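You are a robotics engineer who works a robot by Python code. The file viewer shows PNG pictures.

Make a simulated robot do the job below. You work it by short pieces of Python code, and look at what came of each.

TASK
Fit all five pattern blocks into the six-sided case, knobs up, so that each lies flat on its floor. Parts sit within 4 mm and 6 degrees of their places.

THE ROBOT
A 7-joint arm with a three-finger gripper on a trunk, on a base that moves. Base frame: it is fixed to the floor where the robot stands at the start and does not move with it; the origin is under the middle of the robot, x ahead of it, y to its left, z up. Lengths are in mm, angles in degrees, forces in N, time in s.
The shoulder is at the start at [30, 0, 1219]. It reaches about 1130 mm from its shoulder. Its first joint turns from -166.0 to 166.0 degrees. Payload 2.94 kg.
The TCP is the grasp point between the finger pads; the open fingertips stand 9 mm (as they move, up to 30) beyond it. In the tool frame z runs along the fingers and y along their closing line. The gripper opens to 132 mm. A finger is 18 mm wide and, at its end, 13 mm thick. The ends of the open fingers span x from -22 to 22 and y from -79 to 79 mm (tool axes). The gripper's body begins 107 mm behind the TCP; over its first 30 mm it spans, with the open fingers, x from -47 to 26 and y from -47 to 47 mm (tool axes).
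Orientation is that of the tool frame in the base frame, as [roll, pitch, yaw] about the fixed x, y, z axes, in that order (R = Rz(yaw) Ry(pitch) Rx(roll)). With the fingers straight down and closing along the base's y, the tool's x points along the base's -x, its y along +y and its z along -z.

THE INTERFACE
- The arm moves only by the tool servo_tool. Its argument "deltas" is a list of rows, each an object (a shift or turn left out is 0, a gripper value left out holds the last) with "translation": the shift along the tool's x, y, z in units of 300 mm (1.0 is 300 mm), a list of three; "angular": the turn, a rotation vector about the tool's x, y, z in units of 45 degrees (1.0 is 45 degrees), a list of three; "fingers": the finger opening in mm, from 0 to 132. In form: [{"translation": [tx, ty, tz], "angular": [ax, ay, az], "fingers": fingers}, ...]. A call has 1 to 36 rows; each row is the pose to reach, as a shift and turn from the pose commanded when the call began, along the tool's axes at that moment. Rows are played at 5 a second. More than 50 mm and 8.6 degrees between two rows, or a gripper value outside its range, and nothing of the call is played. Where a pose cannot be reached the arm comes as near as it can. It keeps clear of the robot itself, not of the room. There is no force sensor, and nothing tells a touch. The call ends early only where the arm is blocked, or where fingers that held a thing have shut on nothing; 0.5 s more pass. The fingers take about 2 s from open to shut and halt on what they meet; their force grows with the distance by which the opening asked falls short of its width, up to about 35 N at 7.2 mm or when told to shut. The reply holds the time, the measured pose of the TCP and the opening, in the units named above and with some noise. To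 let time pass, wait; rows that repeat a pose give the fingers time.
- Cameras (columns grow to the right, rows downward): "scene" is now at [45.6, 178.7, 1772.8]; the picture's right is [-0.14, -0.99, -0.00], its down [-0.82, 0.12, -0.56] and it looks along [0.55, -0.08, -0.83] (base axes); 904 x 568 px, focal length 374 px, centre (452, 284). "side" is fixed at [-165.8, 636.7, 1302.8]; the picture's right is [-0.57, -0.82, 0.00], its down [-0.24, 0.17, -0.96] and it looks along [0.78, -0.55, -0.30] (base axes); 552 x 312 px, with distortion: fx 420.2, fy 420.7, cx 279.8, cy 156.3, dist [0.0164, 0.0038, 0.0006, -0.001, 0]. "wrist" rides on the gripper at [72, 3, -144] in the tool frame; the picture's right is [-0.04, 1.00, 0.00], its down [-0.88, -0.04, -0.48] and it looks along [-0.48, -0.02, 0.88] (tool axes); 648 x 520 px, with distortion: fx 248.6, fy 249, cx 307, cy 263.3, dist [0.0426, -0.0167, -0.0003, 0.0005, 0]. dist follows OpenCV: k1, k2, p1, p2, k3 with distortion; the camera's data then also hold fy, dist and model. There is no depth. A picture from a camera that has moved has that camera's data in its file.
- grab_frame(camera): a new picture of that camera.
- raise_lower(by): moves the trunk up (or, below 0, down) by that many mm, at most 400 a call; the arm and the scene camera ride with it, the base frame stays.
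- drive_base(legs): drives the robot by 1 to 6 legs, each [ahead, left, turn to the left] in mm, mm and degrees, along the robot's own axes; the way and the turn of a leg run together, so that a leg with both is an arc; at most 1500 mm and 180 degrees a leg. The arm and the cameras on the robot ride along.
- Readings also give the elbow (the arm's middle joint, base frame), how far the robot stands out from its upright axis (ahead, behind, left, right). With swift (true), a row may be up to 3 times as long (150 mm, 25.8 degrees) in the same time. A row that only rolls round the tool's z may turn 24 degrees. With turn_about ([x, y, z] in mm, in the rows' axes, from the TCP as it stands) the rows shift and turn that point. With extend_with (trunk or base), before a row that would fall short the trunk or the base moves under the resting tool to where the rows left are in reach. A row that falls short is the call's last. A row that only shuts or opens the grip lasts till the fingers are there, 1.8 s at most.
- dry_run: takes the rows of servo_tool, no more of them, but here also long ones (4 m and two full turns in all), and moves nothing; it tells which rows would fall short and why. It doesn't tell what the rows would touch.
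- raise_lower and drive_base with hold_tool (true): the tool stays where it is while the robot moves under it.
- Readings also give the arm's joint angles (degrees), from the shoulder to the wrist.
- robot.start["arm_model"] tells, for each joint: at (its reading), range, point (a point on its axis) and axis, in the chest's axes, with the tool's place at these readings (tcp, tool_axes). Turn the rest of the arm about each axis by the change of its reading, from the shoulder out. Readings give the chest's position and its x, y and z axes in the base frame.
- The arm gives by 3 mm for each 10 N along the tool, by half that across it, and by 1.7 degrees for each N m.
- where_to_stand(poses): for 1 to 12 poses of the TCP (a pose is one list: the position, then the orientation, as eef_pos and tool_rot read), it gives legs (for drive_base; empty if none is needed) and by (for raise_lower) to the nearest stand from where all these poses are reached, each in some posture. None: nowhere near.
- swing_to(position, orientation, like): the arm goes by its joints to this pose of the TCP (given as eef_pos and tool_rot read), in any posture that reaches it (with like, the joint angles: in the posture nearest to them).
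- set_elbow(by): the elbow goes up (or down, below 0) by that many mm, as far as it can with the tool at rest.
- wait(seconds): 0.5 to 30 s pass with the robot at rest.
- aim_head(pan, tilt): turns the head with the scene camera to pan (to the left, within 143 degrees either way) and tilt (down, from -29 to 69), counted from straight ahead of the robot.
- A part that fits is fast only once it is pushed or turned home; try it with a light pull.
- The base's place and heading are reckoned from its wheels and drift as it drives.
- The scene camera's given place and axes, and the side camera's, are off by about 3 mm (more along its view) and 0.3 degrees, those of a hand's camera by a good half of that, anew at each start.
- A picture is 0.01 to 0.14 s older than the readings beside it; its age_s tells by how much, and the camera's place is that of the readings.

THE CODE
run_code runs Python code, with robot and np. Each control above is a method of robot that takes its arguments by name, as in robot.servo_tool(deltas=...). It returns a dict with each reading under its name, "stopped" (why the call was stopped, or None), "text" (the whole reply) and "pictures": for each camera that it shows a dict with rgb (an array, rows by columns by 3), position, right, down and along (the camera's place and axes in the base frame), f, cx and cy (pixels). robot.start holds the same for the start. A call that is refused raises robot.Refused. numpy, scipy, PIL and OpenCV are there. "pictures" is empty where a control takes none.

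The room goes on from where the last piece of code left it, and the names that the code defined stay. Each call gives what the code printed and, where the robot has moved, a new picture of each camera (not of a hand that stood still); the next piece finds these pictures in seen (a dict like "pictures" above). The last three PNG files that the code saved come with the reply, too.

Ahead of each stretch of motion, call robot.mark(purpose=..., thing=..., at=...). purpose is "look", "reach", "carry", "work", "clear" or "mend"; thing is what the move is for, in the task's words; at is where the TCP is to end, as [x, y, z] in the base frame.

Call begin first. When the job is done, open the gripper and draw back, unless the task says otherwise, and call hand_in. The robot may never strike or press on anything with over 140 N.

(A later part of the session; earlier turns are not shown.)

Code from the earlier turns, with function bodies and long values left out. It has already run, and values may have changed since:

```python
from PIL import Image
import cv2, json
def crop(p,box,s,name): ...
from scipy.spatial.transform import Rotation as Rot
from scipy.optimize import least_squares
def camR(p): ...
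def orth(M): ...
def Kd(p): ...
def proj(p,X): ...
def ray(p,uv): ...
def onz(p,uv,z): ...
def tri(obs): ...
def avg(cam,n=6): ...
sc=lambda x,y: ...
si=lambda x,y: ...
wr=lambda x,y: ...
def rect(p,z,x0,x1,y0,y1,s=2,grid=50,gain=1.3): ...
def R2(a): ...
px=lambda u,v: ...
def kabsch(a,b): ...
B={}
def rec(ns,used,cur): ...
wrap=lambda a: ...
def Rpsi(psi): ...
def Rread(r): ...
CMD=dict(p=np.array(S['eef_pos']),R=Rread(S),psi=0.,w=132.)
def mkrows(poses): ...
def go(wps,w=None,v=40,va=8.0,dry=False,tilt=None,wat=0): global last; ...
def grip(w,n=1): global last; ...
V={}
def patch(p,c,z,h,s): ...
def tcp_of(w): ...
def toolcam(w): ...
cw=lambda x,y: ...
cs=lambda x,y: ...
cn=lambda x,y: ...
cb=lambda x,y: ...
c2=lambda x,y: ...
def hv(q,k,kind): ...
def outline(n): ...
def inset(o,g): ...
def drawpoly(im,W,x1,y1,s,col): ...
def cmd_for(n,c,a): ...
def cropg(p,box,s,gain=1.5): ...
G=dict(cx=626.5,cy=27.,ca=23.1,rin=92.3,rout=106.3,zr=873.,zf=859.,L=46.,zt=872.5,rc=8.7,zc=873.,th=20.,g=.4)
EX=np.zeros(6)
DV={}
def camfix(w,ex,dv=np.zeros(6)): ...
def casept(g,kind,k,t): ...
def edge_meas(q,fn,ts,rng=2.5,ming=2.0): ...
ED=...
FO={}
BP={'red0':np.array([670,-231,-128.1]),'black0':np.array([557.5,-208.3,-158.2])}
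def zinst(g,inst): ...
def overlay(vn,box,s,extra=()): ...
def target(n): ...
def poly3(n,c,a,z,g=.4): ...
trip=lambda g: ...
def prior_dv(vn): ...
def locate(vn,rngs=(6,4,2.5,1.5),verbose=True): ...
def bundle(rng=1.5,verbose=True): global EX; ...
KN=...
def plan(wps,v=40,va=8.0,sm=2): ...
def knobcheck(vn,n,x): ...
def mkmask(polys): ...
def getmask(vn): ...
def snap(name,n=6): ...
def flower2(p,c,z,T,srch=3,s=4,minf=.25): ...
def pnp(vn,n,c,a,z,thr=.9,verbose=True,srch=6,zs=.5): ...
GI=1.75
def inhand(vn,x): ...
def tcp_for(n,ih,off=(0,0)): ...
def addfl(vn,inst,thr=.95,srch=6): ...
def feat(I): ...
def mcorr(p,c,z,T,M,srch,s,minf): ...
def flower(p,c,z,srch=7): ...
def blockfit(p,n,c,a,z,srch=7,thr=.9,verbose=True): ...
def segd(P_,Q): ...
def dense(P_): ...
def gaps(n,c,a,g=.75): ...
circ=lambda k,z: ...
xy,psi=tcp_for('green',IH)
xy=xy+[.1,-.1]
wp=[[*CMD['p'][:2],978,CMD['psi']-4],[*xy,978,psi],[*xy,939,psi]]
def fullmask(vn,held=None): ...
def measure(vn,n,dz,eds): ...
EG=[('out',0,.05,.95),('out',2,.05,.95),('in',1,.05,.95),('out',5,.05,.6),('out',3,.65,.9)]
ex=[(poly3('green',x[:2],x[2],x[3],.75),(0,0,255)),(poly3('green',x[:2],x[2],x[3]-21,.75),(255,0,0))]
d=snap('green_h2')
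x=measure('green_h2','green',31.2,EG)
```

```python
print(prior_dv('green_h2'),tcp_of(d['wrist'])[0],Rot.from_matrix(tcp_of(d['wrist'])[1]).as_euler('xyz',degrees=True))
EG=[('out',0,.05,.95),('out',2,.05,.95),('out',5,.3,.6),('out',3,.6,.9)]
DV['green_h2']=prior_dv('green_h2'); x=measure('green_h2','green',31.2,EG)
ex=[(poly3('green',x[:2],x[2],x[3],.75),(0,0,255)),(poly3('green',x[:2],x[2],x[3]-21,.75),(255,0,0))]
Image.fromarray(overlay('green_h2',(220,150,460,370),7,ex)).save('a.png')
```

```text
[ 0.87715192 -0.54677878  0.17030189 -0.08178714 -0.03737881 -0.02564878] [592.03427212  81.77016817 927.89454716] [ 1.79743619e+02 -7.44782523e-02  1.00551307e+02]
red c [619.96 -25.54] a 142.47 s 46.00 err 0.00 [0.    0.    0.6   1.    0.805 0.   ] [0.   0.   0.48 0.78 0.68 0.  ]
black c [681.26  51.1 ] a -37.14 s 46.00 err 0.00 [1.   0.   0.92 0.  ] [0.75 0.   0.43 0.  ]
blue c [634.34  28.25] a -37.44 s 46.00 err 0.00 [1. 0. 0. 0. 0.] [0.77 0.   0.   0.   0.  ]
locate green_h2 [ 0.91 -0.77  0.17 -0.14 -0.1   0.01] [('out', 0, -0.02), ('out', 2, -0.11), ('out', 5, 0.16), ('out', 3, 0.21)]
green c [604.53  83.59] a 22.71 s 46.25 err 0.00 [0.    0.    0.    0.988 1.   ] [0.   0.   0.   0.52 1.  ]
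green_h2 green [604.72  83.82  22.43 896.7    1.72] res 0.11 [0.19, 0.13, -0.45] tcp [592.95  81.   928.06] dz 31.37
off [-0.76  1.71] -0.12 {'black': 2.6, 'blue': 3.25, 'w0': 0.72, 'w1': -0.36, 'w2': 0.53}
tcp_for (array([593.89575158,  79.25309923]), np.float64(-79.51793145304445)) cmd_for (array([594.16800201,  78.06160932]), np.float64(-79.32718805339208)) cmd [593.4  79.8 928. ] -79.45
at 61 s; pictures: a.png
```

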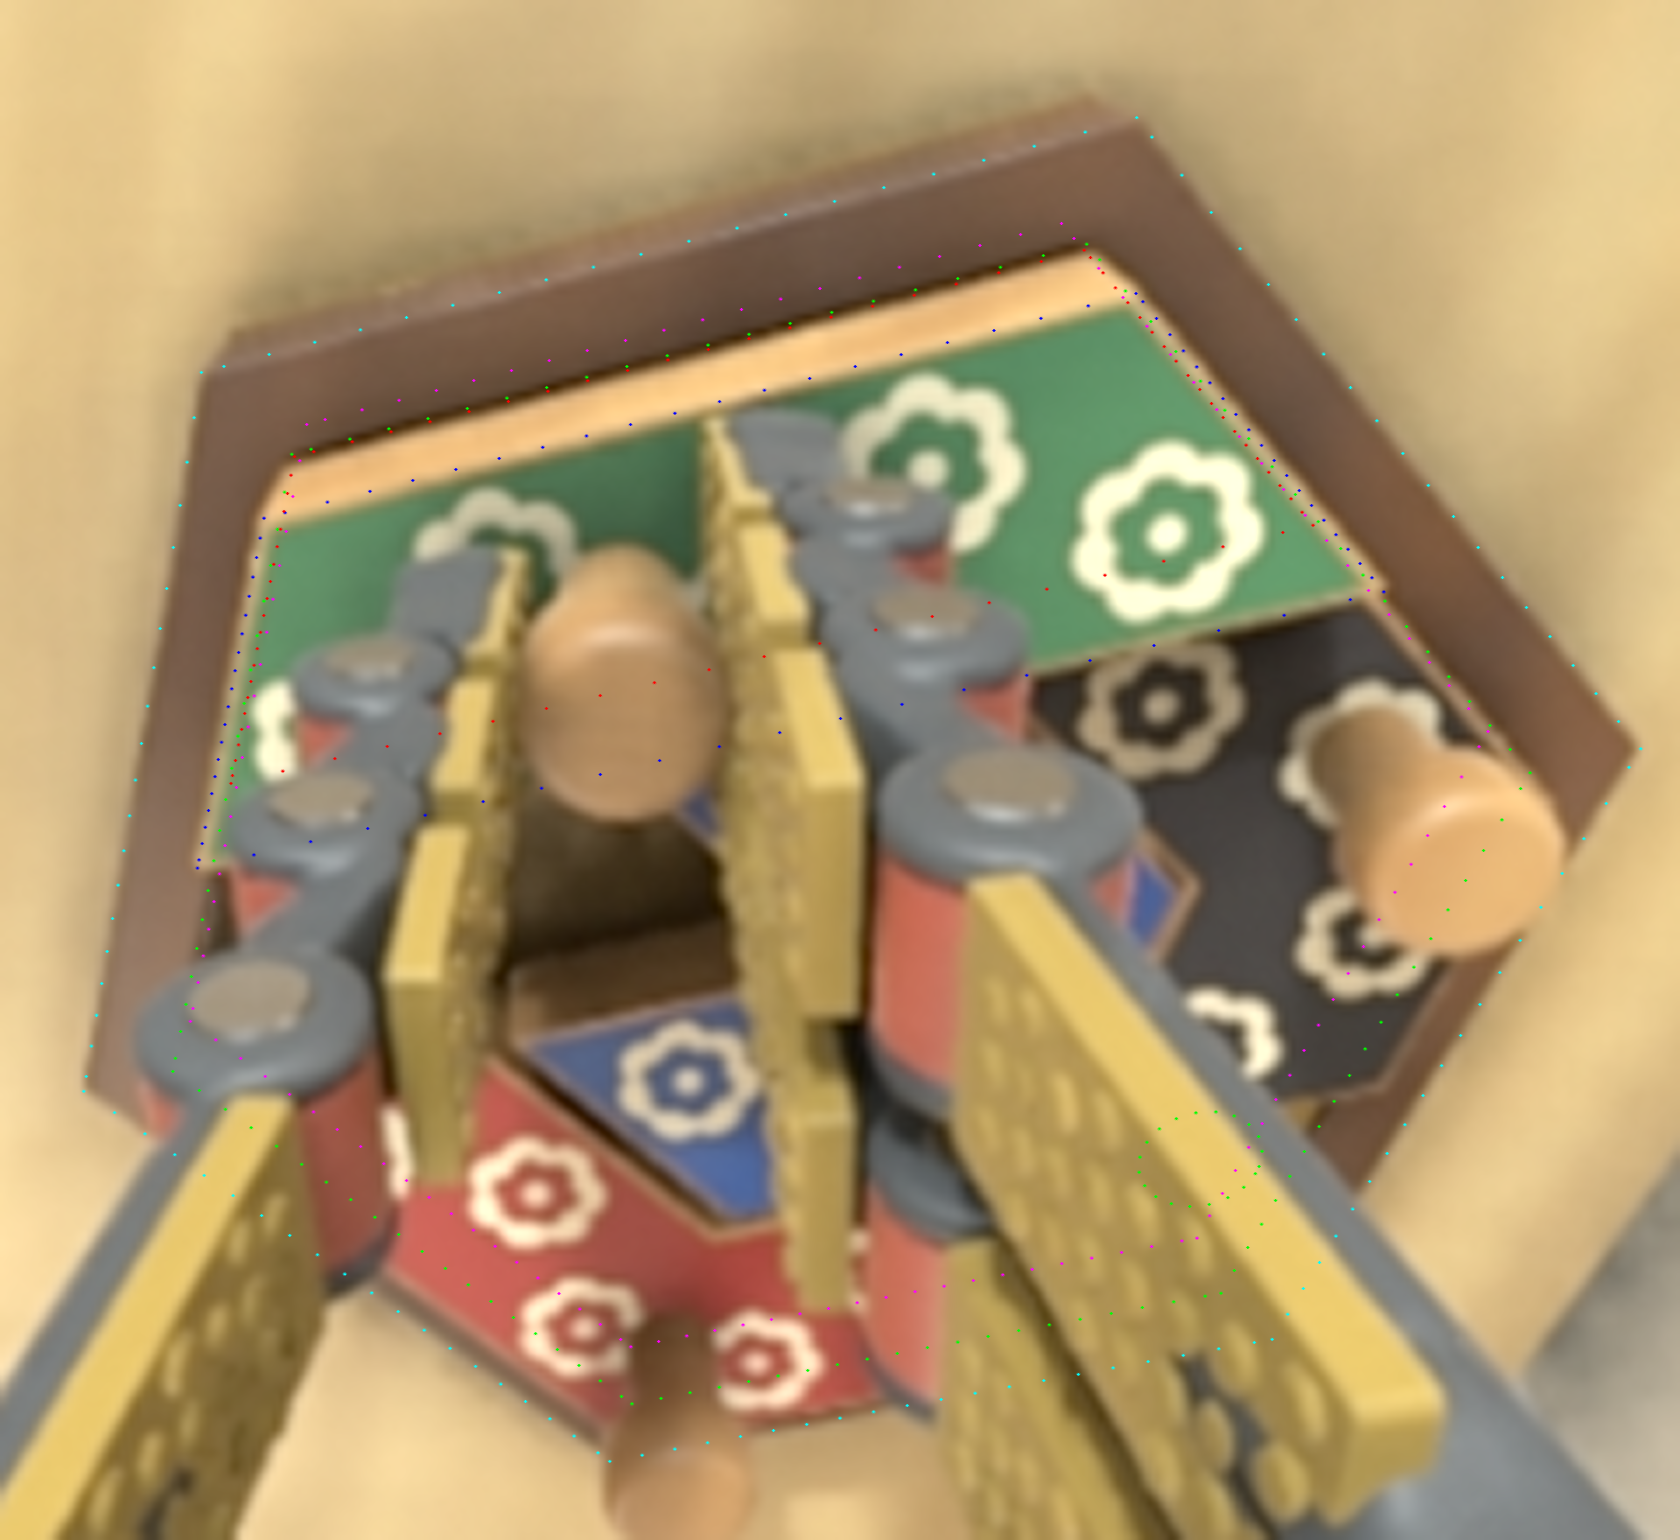

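```python
r=go([[594.1,78.5,927.5,-79.45],[594.0,78.7,921,-79.45],[593.7,79.5,913.5,-79.45]],v=3)
d=snap('green_in'); x=measure('green_in','green',31.2,EG)
ex=[(poly3('green',x[:2],x[2],x[3],.75),(0,0,255))]
Image.fromarray(overlay('green_in',(210,150,480,390),6,ex)).save('a.png'); crop(d['side'],(240,150,350,235),10,'b.png')
```

```text
7 rows; cmd [593.7  79.5 913.5 -79.4] stopped None
t: 62.3
eef_pos: [593.7, 80.3, 913.1]
tool_rot: [179.7, 0.1, 100.5]
width: 19.6
joint angles: [-8.1, 22.5, 37.4, 86.7, -0.1, 32.8, 87.8]
elbow: [326.0, 43.5, 1501.2]
joints allow a turn about the tool's z of: [80.0, -260.0]
trunk travel left (down, up): [-283.0, 257.0]
robot x, y, heading: [-1.0, 0.4, -0.0]
stands out: [649.0, 270.0, 276.0, 270.0]
chest position: [5.7, 0.7, 1222.7]
chest axes: [[1.0, -0.0001, -0.0051], [0.0001, 1.0, -0.0014], [0.0051, 0.0014, 1.0]]
head pan, tilt: [-8.1, 55.9]
red c [620.16 -26.6 ] a 142.48 s 45.91 err 0.00 [0.    0.    0.894 0.982 1.    0.   ] [0.   0.   0.63 0.76 0.81 0.  ]
black c [681.42  50.26] a -37.14 s 46.00 err 0.00 [1.    0.    0.942 0.   ] [0.84 0.   0.47 0.  ]
blue c [634.43  27.2 ] a -37.44 s 46.00 err 0.00 [1. 0. 0. 0. 0.] [0.8 0.  0.  0.  0. ]
locate green_in [ 0.29  0.45 -1.3  -0.1  -0.12 -0.01] [('out', 0, 0.01), ('out', 2, -0.11), ('out', 5, 0.21), ('out', 3, 0.26)]
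green c [605.09  82.95] a 22.43 s 46.29 err 0.00 [0.    0.    0.    0.989 1.   ] [0.  0.  0.  0.5 1. ]
green_in green [605.3   83.12  22.31 882.36   1.78] res 0.09 [0.15, 0.13, -0.28] tcp [593.46  80.56 913.58] dz 31.21
off [-0.18  1.02] -0.24 {'black': 1.59, 'blue': 2.34, 'w0': 0.94, 'w1': 0.41, 'w2': 1.09}
tcp_for (array([593.86308444,  79.46852344]), np.float64(-79.44396290655503)) cmd_for (array([593.89770505,  78.434963  ]), np.float64(-79.20653004038694)) cmd [593.7  79.5 913.5] -79.45
at 62 s; pictures: scene, wrist, side, a.png, b.png
```

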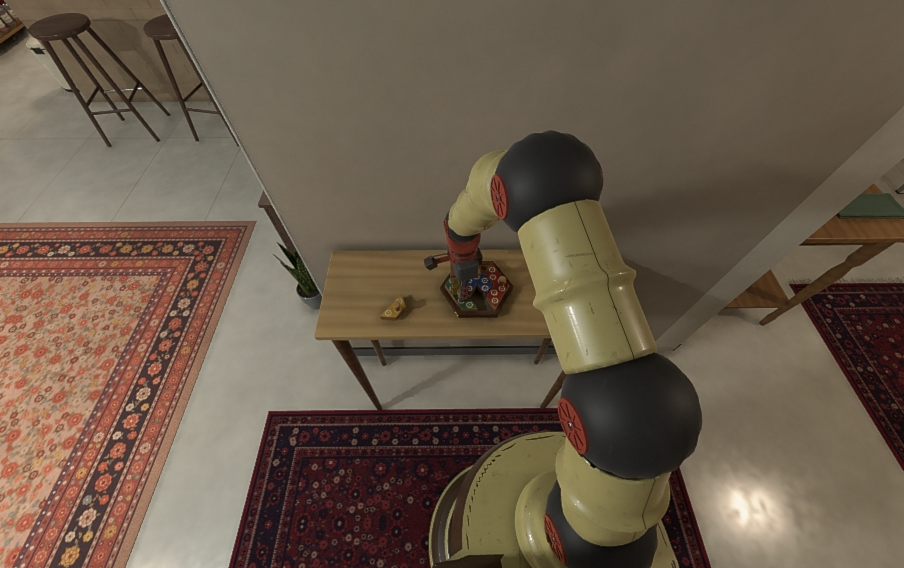

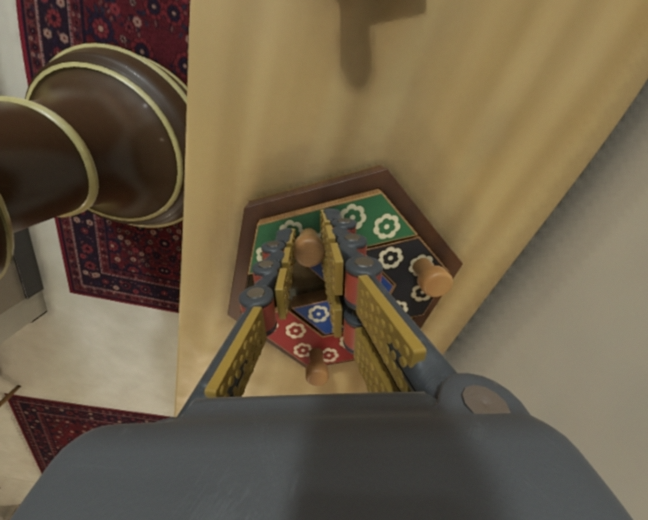

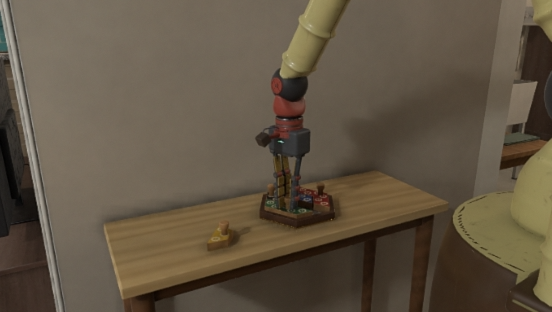

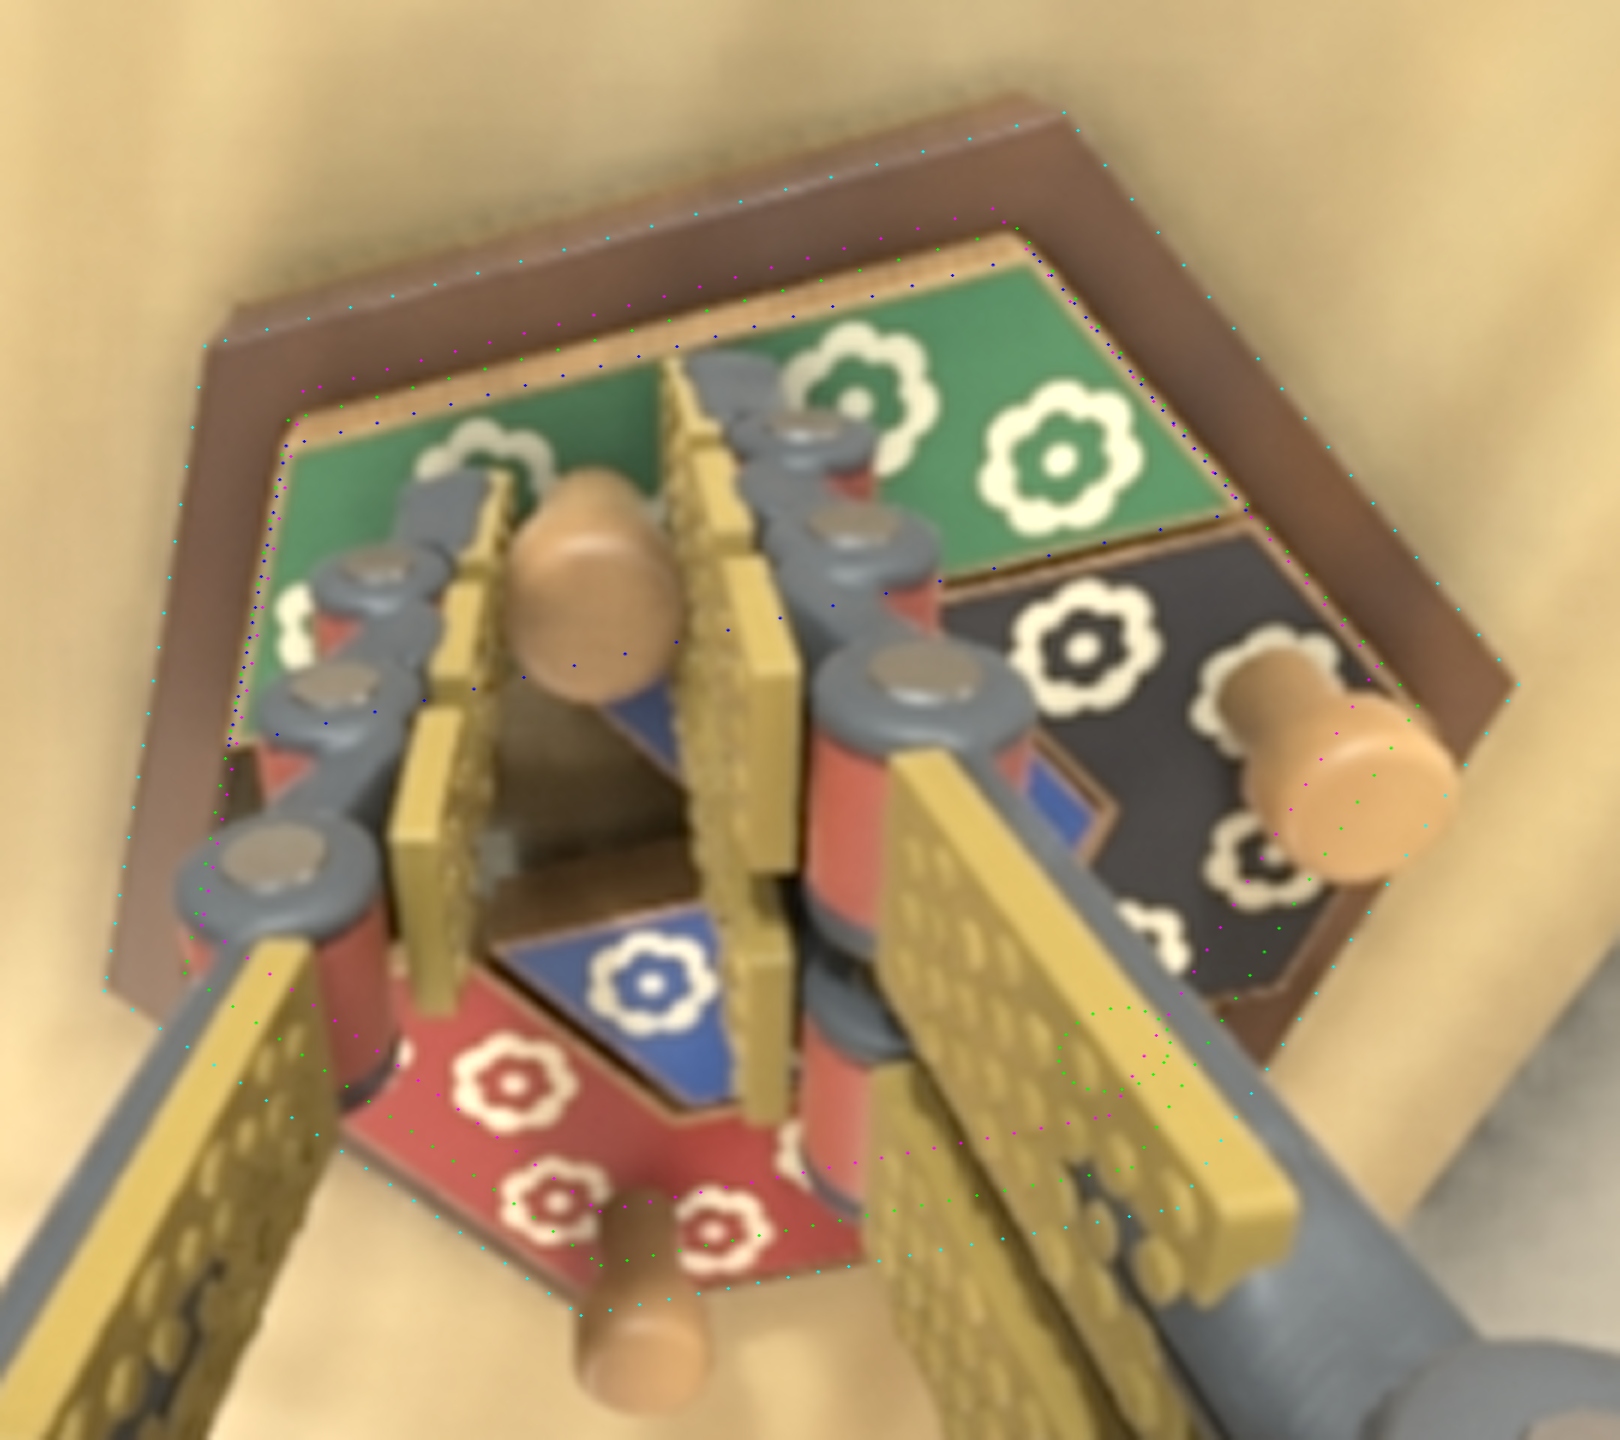

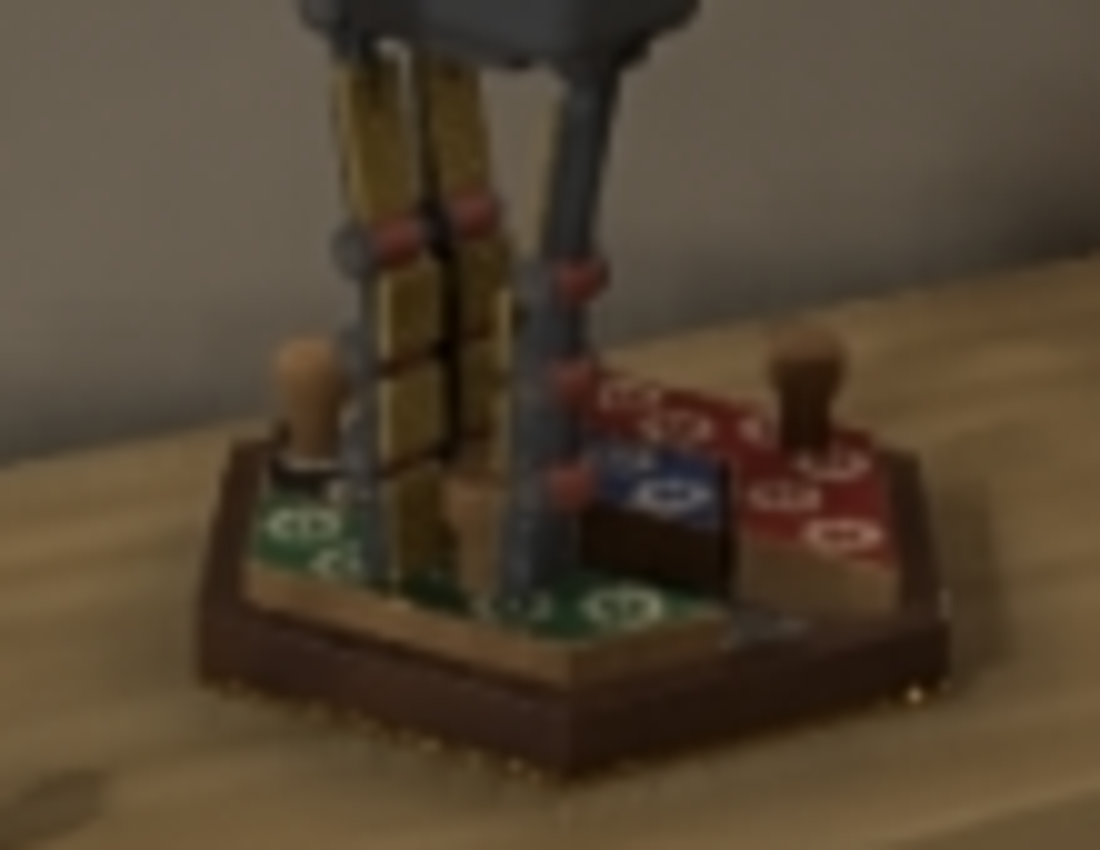

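```python
xg=x.copy()
xs=[pnp(vn,'yellow',BP['yellow0'][:2],BP['yellow0'][2],G['zt']) for vn in('blue_grip',)]
k=xs[0][:2]+R2(xs[0][2])@KN['yellow']; print(k); assert np.linalg.norm(k-[583.6,259.1])<3
k=(k+np.array([584.1,259.8]))/2
robot.mark(purpose='clear',thing='green pattern block',at=[594,80,972])
grip(38)
d=snap('green_rel'); x=measure('green_rel','green',31.2,EG); BP['green1']=x[:3].copy()
print(gaps('yellow',*target('yellow')))
robot.mark(purpose='reach',thing='yellow pattern block',at=[float(k[0]),float(k[1]),903])
kk=k+[.4,-.5]
r=go([[*CMD['p'][:2],972,CMD['psi']],[*kk,965,-5],[*kk,903,-5]],va=8.4)
d=snap('yellow_pre')
ex=[(poly3('yellow',xs[0][:2],xs[0][2],G['zt'],.75),(0,0,255)),(circ(k,899),(255,0,0))]
def overlay(vn,box,s,extra=(),case=True,gain=1.5):
    q=camfix(V[vn]['wrist'],EX,DV.get(vn,np.zeros(6))); im=cropg(q,box,s,gain)
    def ln(X,col):
        u=(proj(q,X)+.5-np.array(box[:2]))*s-.5
        for a in u[::2]:
            if np.abs(a).max()<1e4: cv2.circle(im,(int(a[0]*16),int(a[1]*16)),14,col,-1,cv2.LINE_AA,4)
    t=np.linspace(0,1,40)
    if case:
        for k in range(6):
            for kind,col in(('in',(0,255,0)),('out',(0,255,255))): ln(casept(G,kind,k,t),col)
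    for X,col in extra:
        for i in range(len(X)): ln(X[i-1]+(X[i]-X[i-1])*t[:,None],col)
    return im
Image.fromarray(overlay('yellow_pre',(220,170,400,320),8,ex,False,1.2)).save('a.png')
```

```text
yellow c [590.2  267.03] a 135.79 s 46.00 err 0.00 [1.    0.492 0.2  ] [1. 1. 1.]
blue_grip yellow [590.19 267.04 135.79 872.3    1.75] res 0.0 [] tcp [674.91 216.95 902.71] dz 30.41
[584.02136221 260.6908196 ]
stopped None [593.7, 80.4, 913.5] [179.8, 0.2, 100.5] 38.2
red c [620.57 -27.13] a 142.58 s 46.11 err 0.11 [0.    0.973 0.976 0.984 1.    0.984] [0.   0.66 0.64 0.74 1.   0.36]
black none [0 0 0 0]
blue c [634.73  26.81] a -37.37 s 45.99 err 0.05 [1.    0.977 0.    0.    0.987] [1.   0.36 0.   0.   0.45]
locate green_rel [ 0.21  0.5  -1.72 -0.09 -0.08 -0.09] [('out', 0, 0.0), ('out', 2, -0.11), ('out', 5, 0.22), ('out', 3, 0.12)]
green c [604.81  83.02] a 22.50 s 45.95 err 0.00 [0.    0.974 0.    0.    1.   ] [0.   0.47 0.   0.   0.75]
green_rel green [604.77  82.99  22.41 882.11   1.8 ] res 0.05 [0.16, -0.13] tcp [593.28  80.77 913.51] dz 31.4
off [-0.7   0.88] -0.14 {'black': 1.79, 'blue': 2.45, 'w0': 1.35, 'w1': 0.41, 'w2': 0.68}
tcp_for (array([594.13711348,  79.81057586]), np.float64(-79.61372740969448)) cmd_for (array([594.41167682,  78.5879915 ]), np.float64(-79.30701626804616)) cmd [593.7  79.5 913.5] -79.45
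{'red': 1.75, 'blue': 1.43, 'green': 2.65, 'w2': 1.61, 'w3': 2.36}
16 rows; cmd [584.5 259.7 903.   -5. ] stopped None
t: 66.9
eef_pos: [584.8, 260.9, 903.3]
tool_rot: [-180.0, 0.1, 174.7]
width: 38.2
joint angles: [-25.2, 28.7, 34.9, 79.9, 0.0, 36.1, 30.5]
elbow: [323.3, 140.4, 1477.0]
joints allow a turn about the tool's z of: [140.0, -200.0]
trunk travel left (down, up): [-283.0, 257.0]
robot x, y, heading: [-1.0, 0.4, -0.0]
stands out: [648.0, 270.0, 321.0, 270.0]
chest position: [6.7, 3.8, 1222.6]
chest axes: [[1.0, 0.0, -0.005], [0.0, 1.0, -0.0029], [0.005, 0.0029, 1.0]]
head pan, tilt: [-8.1, 55.9]
at 67 s; pictures: scene, wrist, side, a.png
```

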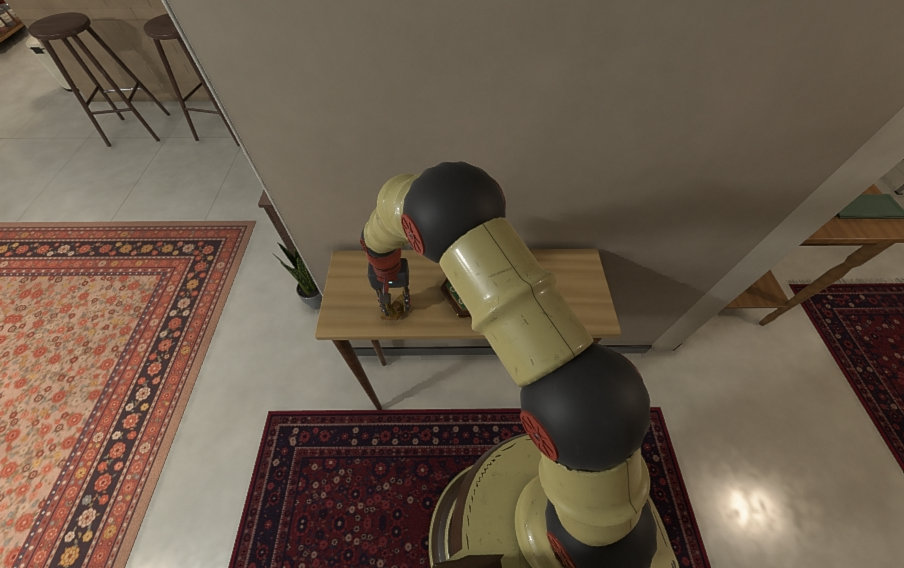

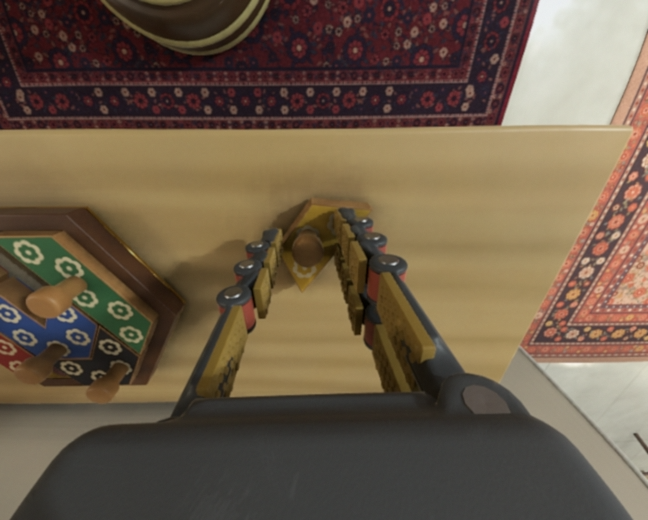

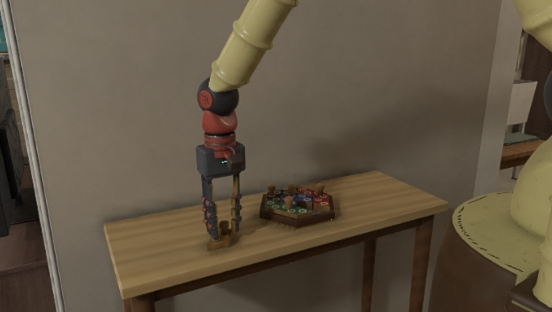

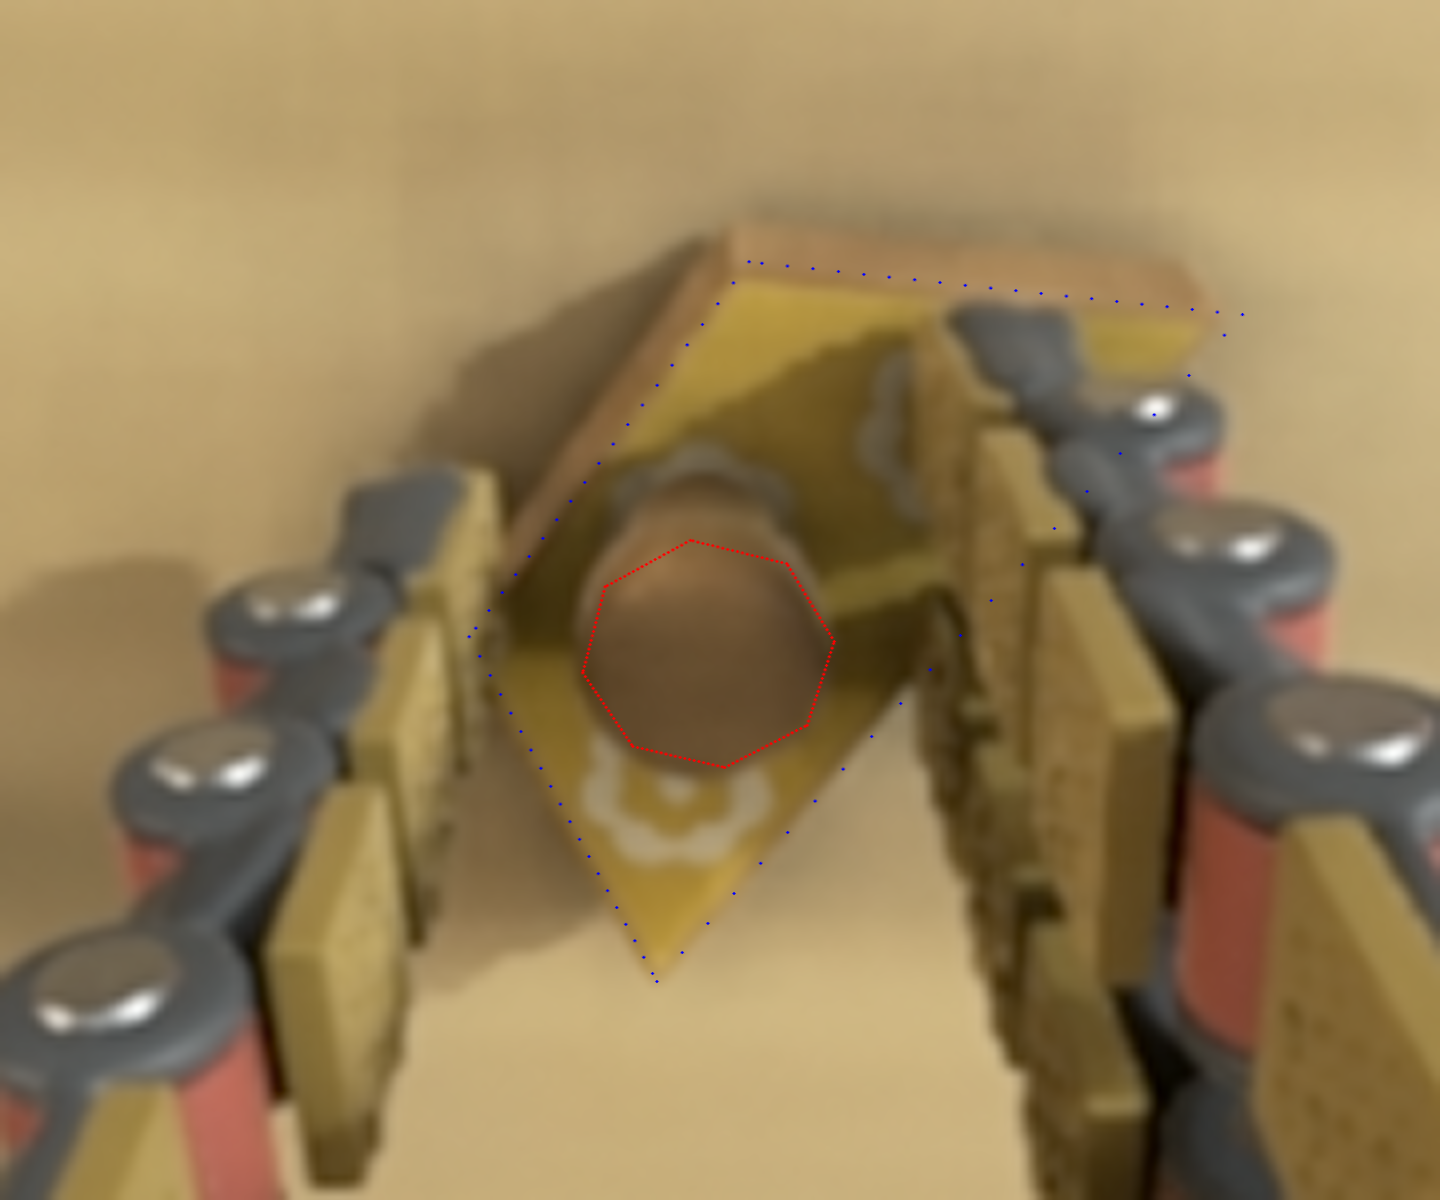

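```python
def edgefit(vn,n,x0,zs=.3,verbose=True):
    q=camfix(V[vn]['wrist'],EX,DV[vn]); I=q['rgb']; q['rgb']=I/(I.sum(2,keepdims=True)+10)*700; mk=getmask(vn)
    x=np.array([*x0[:4],GI]); z=x[3]
    def ept(x,i,t): P_=poly3(n,x[:2],x[2],x[3],x[4]); return P_[i-1]+(P_[i]-P_[i-1])*t[:,None]
    for rng in(3,2,1.5):
        M=[]
        for i in range(len(B[n]['o'])):
            m=edge_meas(q,lambda t:ept(x,i,t),np.linspace(.06,.94,20),rng,4)
            if len(m): m=m[mk[np.int32(m[:,2]+.5),np.int32(m[:,1]+.5)]>.5]
            if len(m)>1: M.append((i,m))
        def res(x,parts=False):
            r=[np.sum((proj(q,ept(x,i,m[:,0]))-m[:,1:3])*m[:,3:5],1)/.4 for i,m in M]
            return r if parts else np.concatenate(r+[[(x[3]-z)/zs,(x[4]-GI)/.3]])
        x=least_squares(res,x,loss='soft_l1').x
    if verbose: print(vn,n,np.round(x,2),[(len(r_),round(float(np.median(r_))*.4,2),round(float(np.std(r_))*.4,2)) for r_ in res(x,True)],'dz',round(q['tcp'][2]-x[3],2))
    return x
x=edgefit('yellow_pre','yellow',xs[0]); knobcheck('yellow_pre','yellow',x); print(inhand('yellow_pre',x))
grip(12)
d=snap('yellow_grip',10)
x=edgefit('yellow_grip','yellow',x); knobcheck('yellow_grip','yellow',x); IH=inhand('yellow_grip',x); print(IH)
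xy,psi=tcp_for('yellow',IH); print(xy,psi)
Image.fromarray(overlay('yellow_grip',(250,180,390,310),10,[(poly3('yellow',x[:2],x[2],x[3],x[4]),(0,0,255))],False,1.2)).save('a.png')
vn='yellow_grip'; d['wrist']['mask']=fullmask(vn)
for i_n in('red1','black1','blue1','green1'): addfl(vn,i_n)
ED[vn]=[('out',0,.05,.95),('out',2,.05,.6),('out',1,.05,.95)]
locate(vn)
ex=[(poly3(i_n[:-1],BP[i_n][:2],BP[i_n][2],G['zf']+G['th'],1.75),(255,255,0)) for i_n in BP if i_n[-1]=='1']
Image.fromarray(overlay(vn,(0,190,210,420),6,ex)).save('b.png')
```

```text
yellow_pre yellow [590.6  267.11 134.7  872.38   1.01] [(9, -0.12, 0.47), (9, -0.01, 0.58), (10, -0.08, 0.23), (15, 0.11, 0.58)] dz 31.05
knob [584.3 260.9] in tool [-0.57  0.5   3.05]
{'c': array([-6.25974994,  7.27980129, 31.04961094]), 'a': np.float64(139.98319554909557)}
stopped None [584.6, 260.9, 903.0] [-179.9, -0.2, 175.2] 19.7
yellow_grip yellow [589.31 266.93 133.33 872.37   1.9 ] [(6, -0.0, 0.46), (15, -0.03, 0.37), (10, -0.03, 0.58)] dz 30.61
knob [582.9 260.9] in tool [0.8  0.24 2.61]
{'c': array([-5.21432702,  6.89283183, 30.57140785]), 'a': np.float64(138.12307355982114)}
[574.63966701  34.51060813] -115.76659050797223
red c [620.71 -26.29] a 142.47 s 46.00 err 0.00 [0. 1. 0. 0. 0. 0.] [0.   0.61 0.   0.   0.   0.  ]
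black c [681.82  50.53] a -37.25 s 46.10 err 0.00 [1.    0.    0.    0.966] [1.   0.   0.   0.98]
blue c [635.04  27.53] a -37.59 s 46.12 err 0.03 [0.967 0.981 0.    1.    0.971] [0.74 1.   0.   1.   0.47]
green c [605.19  82.87] a 22.56 s 45.96 err 0.07 [1.    0.985 0.991 0.976 0.978] [1.   0.78 0.58 1.   1.  ]
locate yellow_grip [ 1.3  -0.47  0.26  0.12  0.03 -0.01] [('out', 0, -0.11), ('out', 2, 0.41), ('out', 1, -1.08)]
at 68 s; pictures: scene, wrist, side, a.png, b.png
```

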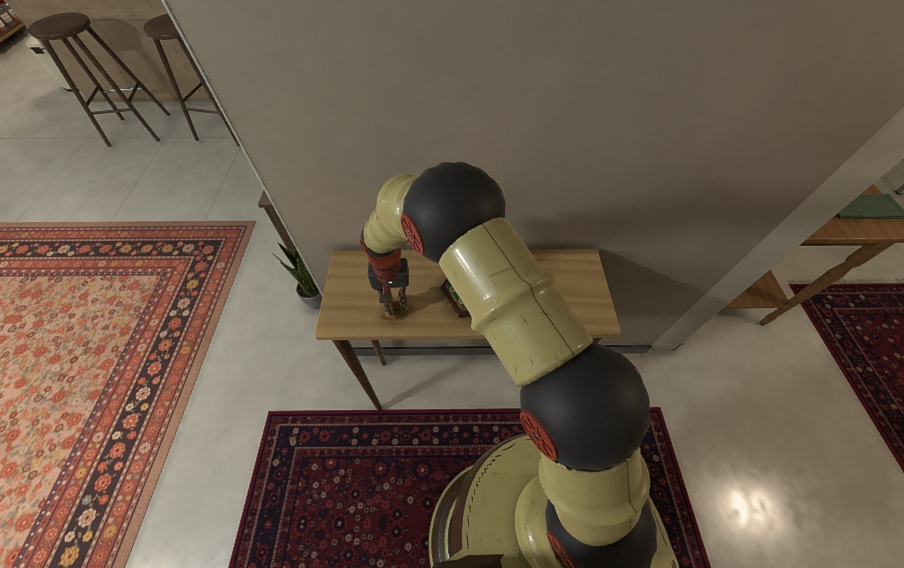

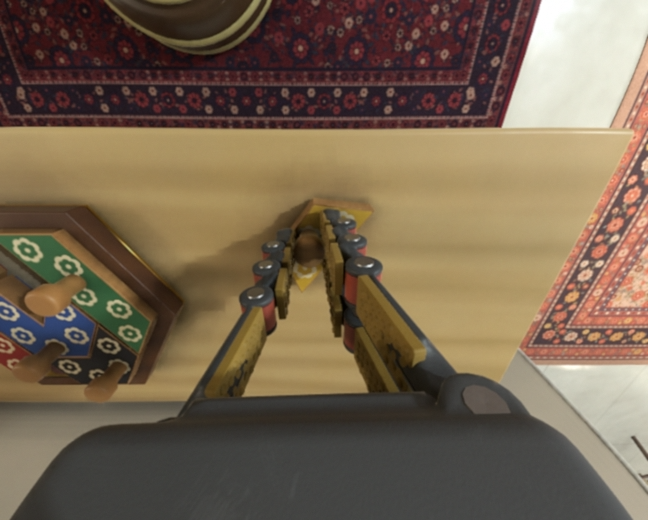

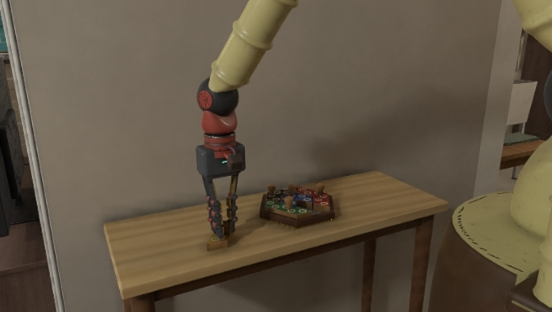

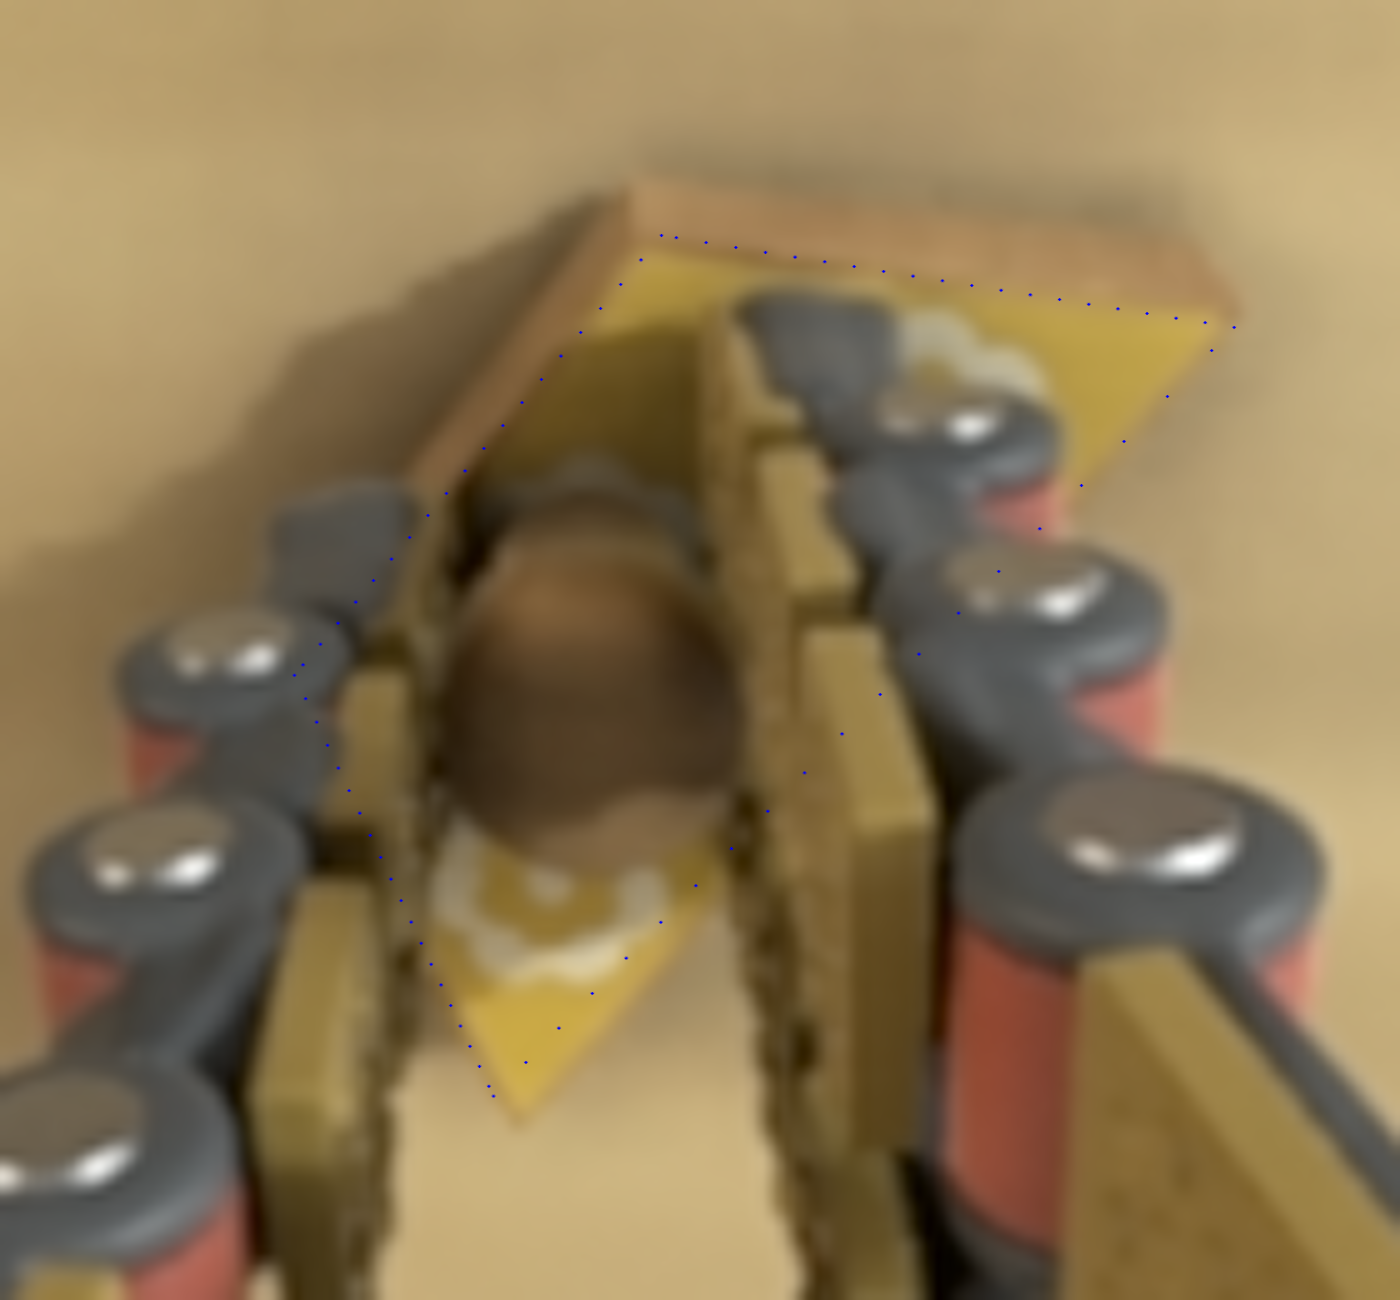

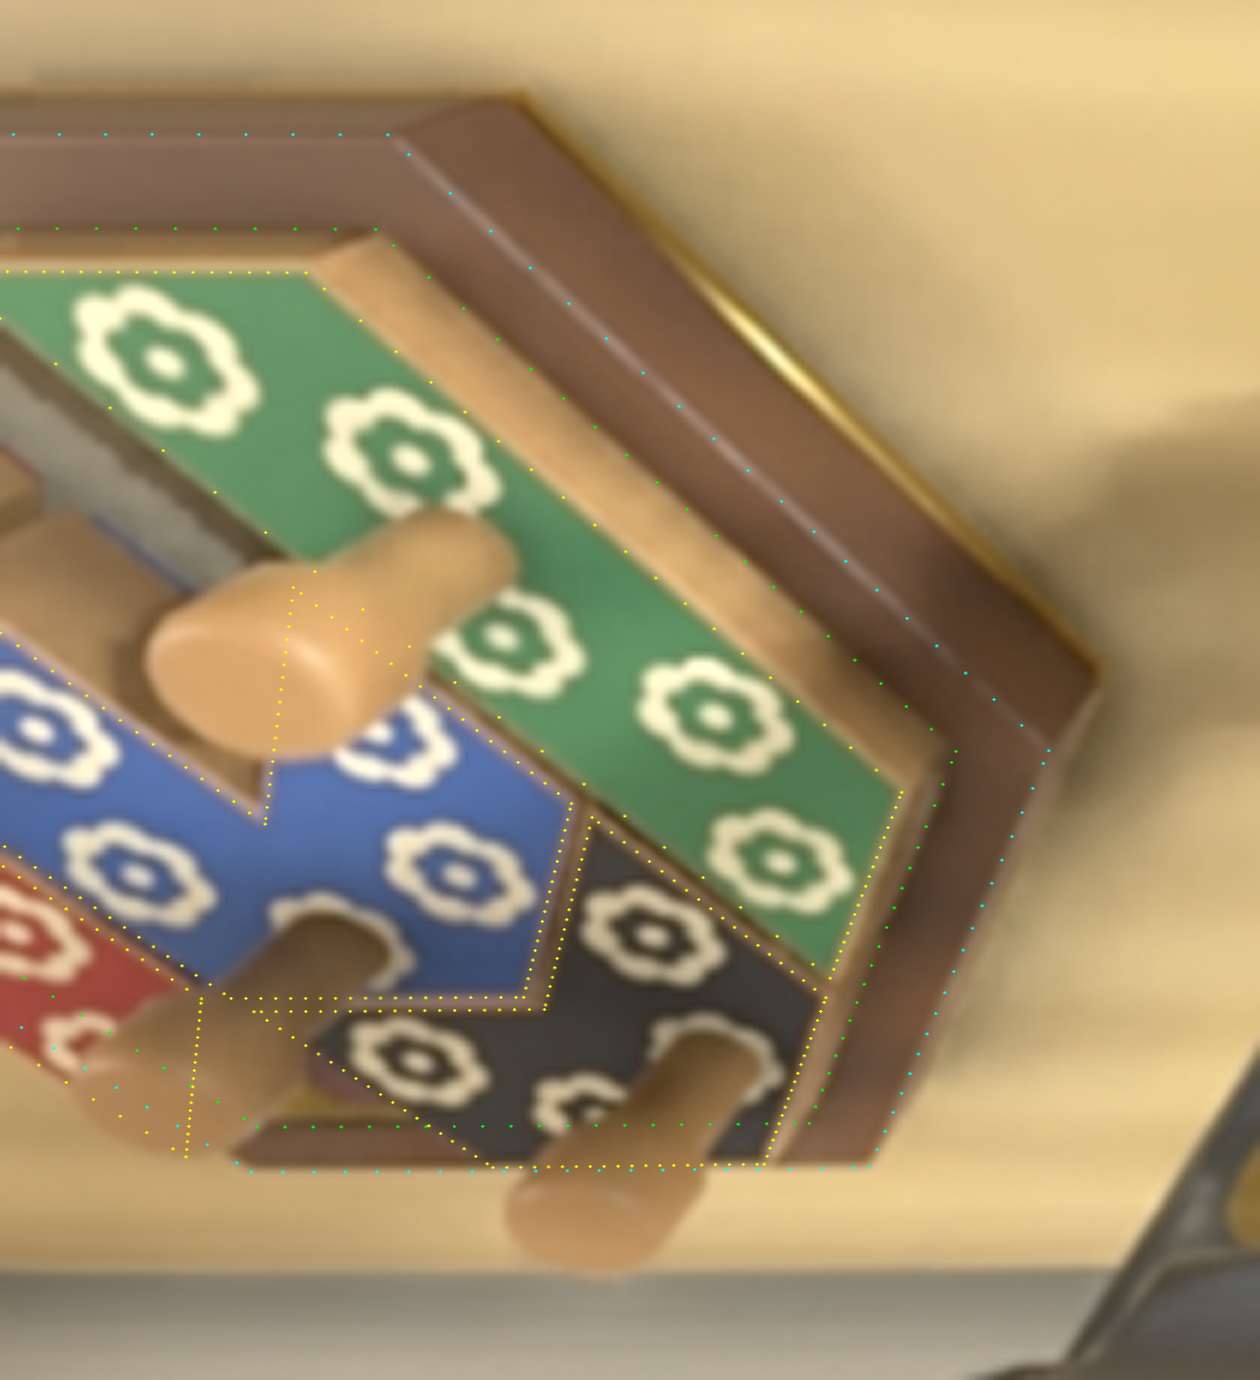

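```python
ED.pop('yellow_grip')
cy_=lambda u,v:np.array([250+u/10-.5,180+v/10-.5])
YP=np.array([cy_(632,243),cy_(1222,315),cy_(522,1105),cy_(547,885)])
def ymodel(x): return np.vstack([poly3('yellow',x[:2],x[2],x[3],1.75),np.c_[x[:2]+B['yellow']['T'].mean(1)@R2(x[2]).T*G['L'],np.full(3,x[3])]])
q=camfix(d['wrist'],EX,DV['yellow_grip']); YI=[int(np.argmin(np.linalg.norm(proj(q,ymodel(x))-u,axis=1))) for u in YP]
def yfit(vn,x0,pts):
    q=camfix(V[vn]['wrist'],EX,DV[vn])
    f=least_squares(lambda x:np.r_[(proj(q,ymodel(x)[YI])-pts).ravel()/.4,(x[3]-x0[3])/.3],x0[:4]); print(np.round(f.x,2),np.round(f.fun*.4,2)); return f.x
x=yfit('yellow_grip',np.r_[x[:3],G['zt']],YP); IH=inhand('yellow_grip',x); print(IH); knobcheck('yellow_grip','yellow',x)
from scipy.optimize import minimize
tc,ta=target('yellow')
best=max(((min(gaps('yellow',tc+[a,b],ta).values()),a,b) for a in np.arange(-.6,.81,.2) for b in np.arange(-.2,1.01,.2))); print(best)
YOFF=np.array(best[1:])
xy,psi=tcp_for('yellow',IH,YOFF); print(xy,psi)
wp=[[*CMD['p'][:2],980,CMD['psi']-4],[*xy,980,psi],[*xy,938.5,psi]]
print(np.round(plan(wp,v=34,va=8.4)))
robot.mark(purpose='carry',thing='yellow pattern block',at=[*map(float,xy),913])
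r=go(wp,v=34,va=8.4)
d=snap('yellow_h',10)
def held(vn,ih):
    q=camfix(V[vn]['wrist'],EX,DV[vn]); psi=np.degrees(np.arctan2(-q['Rt'][1,0],-q['Rt'][0,0])); c=q['tcp']+q['Rt']@ih['c']
    return np.array([c[0],c[1],wrap(psi+ih['a']),c[2]])
x=held('yellow_h',IH)
Image.fromarray(overlay('yellow_h',(210,90,510,370),5,[(poly3('yellow',x[:2],x[2],x[3],.75),(0,0,255))])).save('a.png')
Image.fromarray(overlay('yellow_h',(250,180,390,310),10,[(poly3('yellow',x[:2],x[2],x[3],.75),(0,0,255)),(poly3('yellow',x[:2],x[2],x[3]-21,.75),(255,0,0))],False,1.2)).save('b.png')
```

```text
[589.78 266.75 136.28 872.27] [ 0.49  0.44 -0.21 -0.51 -0.33  0.88 -0.   -0.74 -0.05]
{'c': array([-6.17750515,  6.7356114 , 30.8857535 ]), 'a': np.float64(141.08127857510817)}
knob [583.7 260.4] in tool [-0.49 -0.17  2.92]
(1.83, np.float64(0.4), np.float64(0.6000000000000001))
[576.03930929  36.07631472] -118.72479552325926
[[ 584.  260.  911.   -5.]
 [ 584.  260.  927.   -6.]
 [ 584.  259.  950.   -8.]
 [ 584.  248.  969.  -14.]
 [ 583.  233.  976.  -22.]
 [ 583.  216.  979.  -30.]
 [ 582.  200.  980.  -38.]
 [ 582.  183.  980.  -47.]
 [ 581.  166.  980.  -55.]
 [ 580.  150.  980.  -63.]
 [ 580.  133.  980.  -71.]
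 [ 579.  116.  980.  -79.]
 [ 578.  100.  980.  -87.]
 [ 578.   83.  980.  -96.]
 [ 577.   66.  978. -104.]
 [ 577.   50.  975. -112.]
 [ 576.   38.  966. -118.]
 [ 576.   36.  953. -119.]
 [ 576.   36.  945. -119.]
 [ 576.   36.  940. -119.]
 [ 576.   36.  938. -119.]]
21 rows; cmd [ 576.    36.1  938.5 -118.7] stopped None
t: 72.9
eef_pos: [575.5, 37.1, 938.9]
tool_rot: [179.7, 0.0, 61.5]
width: 19.7
joint angles: [-3.9, 17.6, 37.7, 90.8, -0.2, 33.3, 122.6]
elbow: [307.0, 17.9, 1523.7]
joints allow a turn about the tool's z of: [50.0, -290.0]
trunk travel left (down, up): [-283.0, 257.0]
robot x, y, heading: [-1.0, 0.4, -0.0]
stands out: [634.0, 270.0, 275.0, 270.0]
chest position: [5.7, 1.3, 1222.1]
chest axes: [[1.0, 0.0, -0.0049], [0.0, 1.0, -0.0012], [0.0049, 0.0012, 1.0]]
head pan, tilt: [-8.1, 55.9]
at 73 s; pictures: scene, wrist, side, a.png, b.png
```

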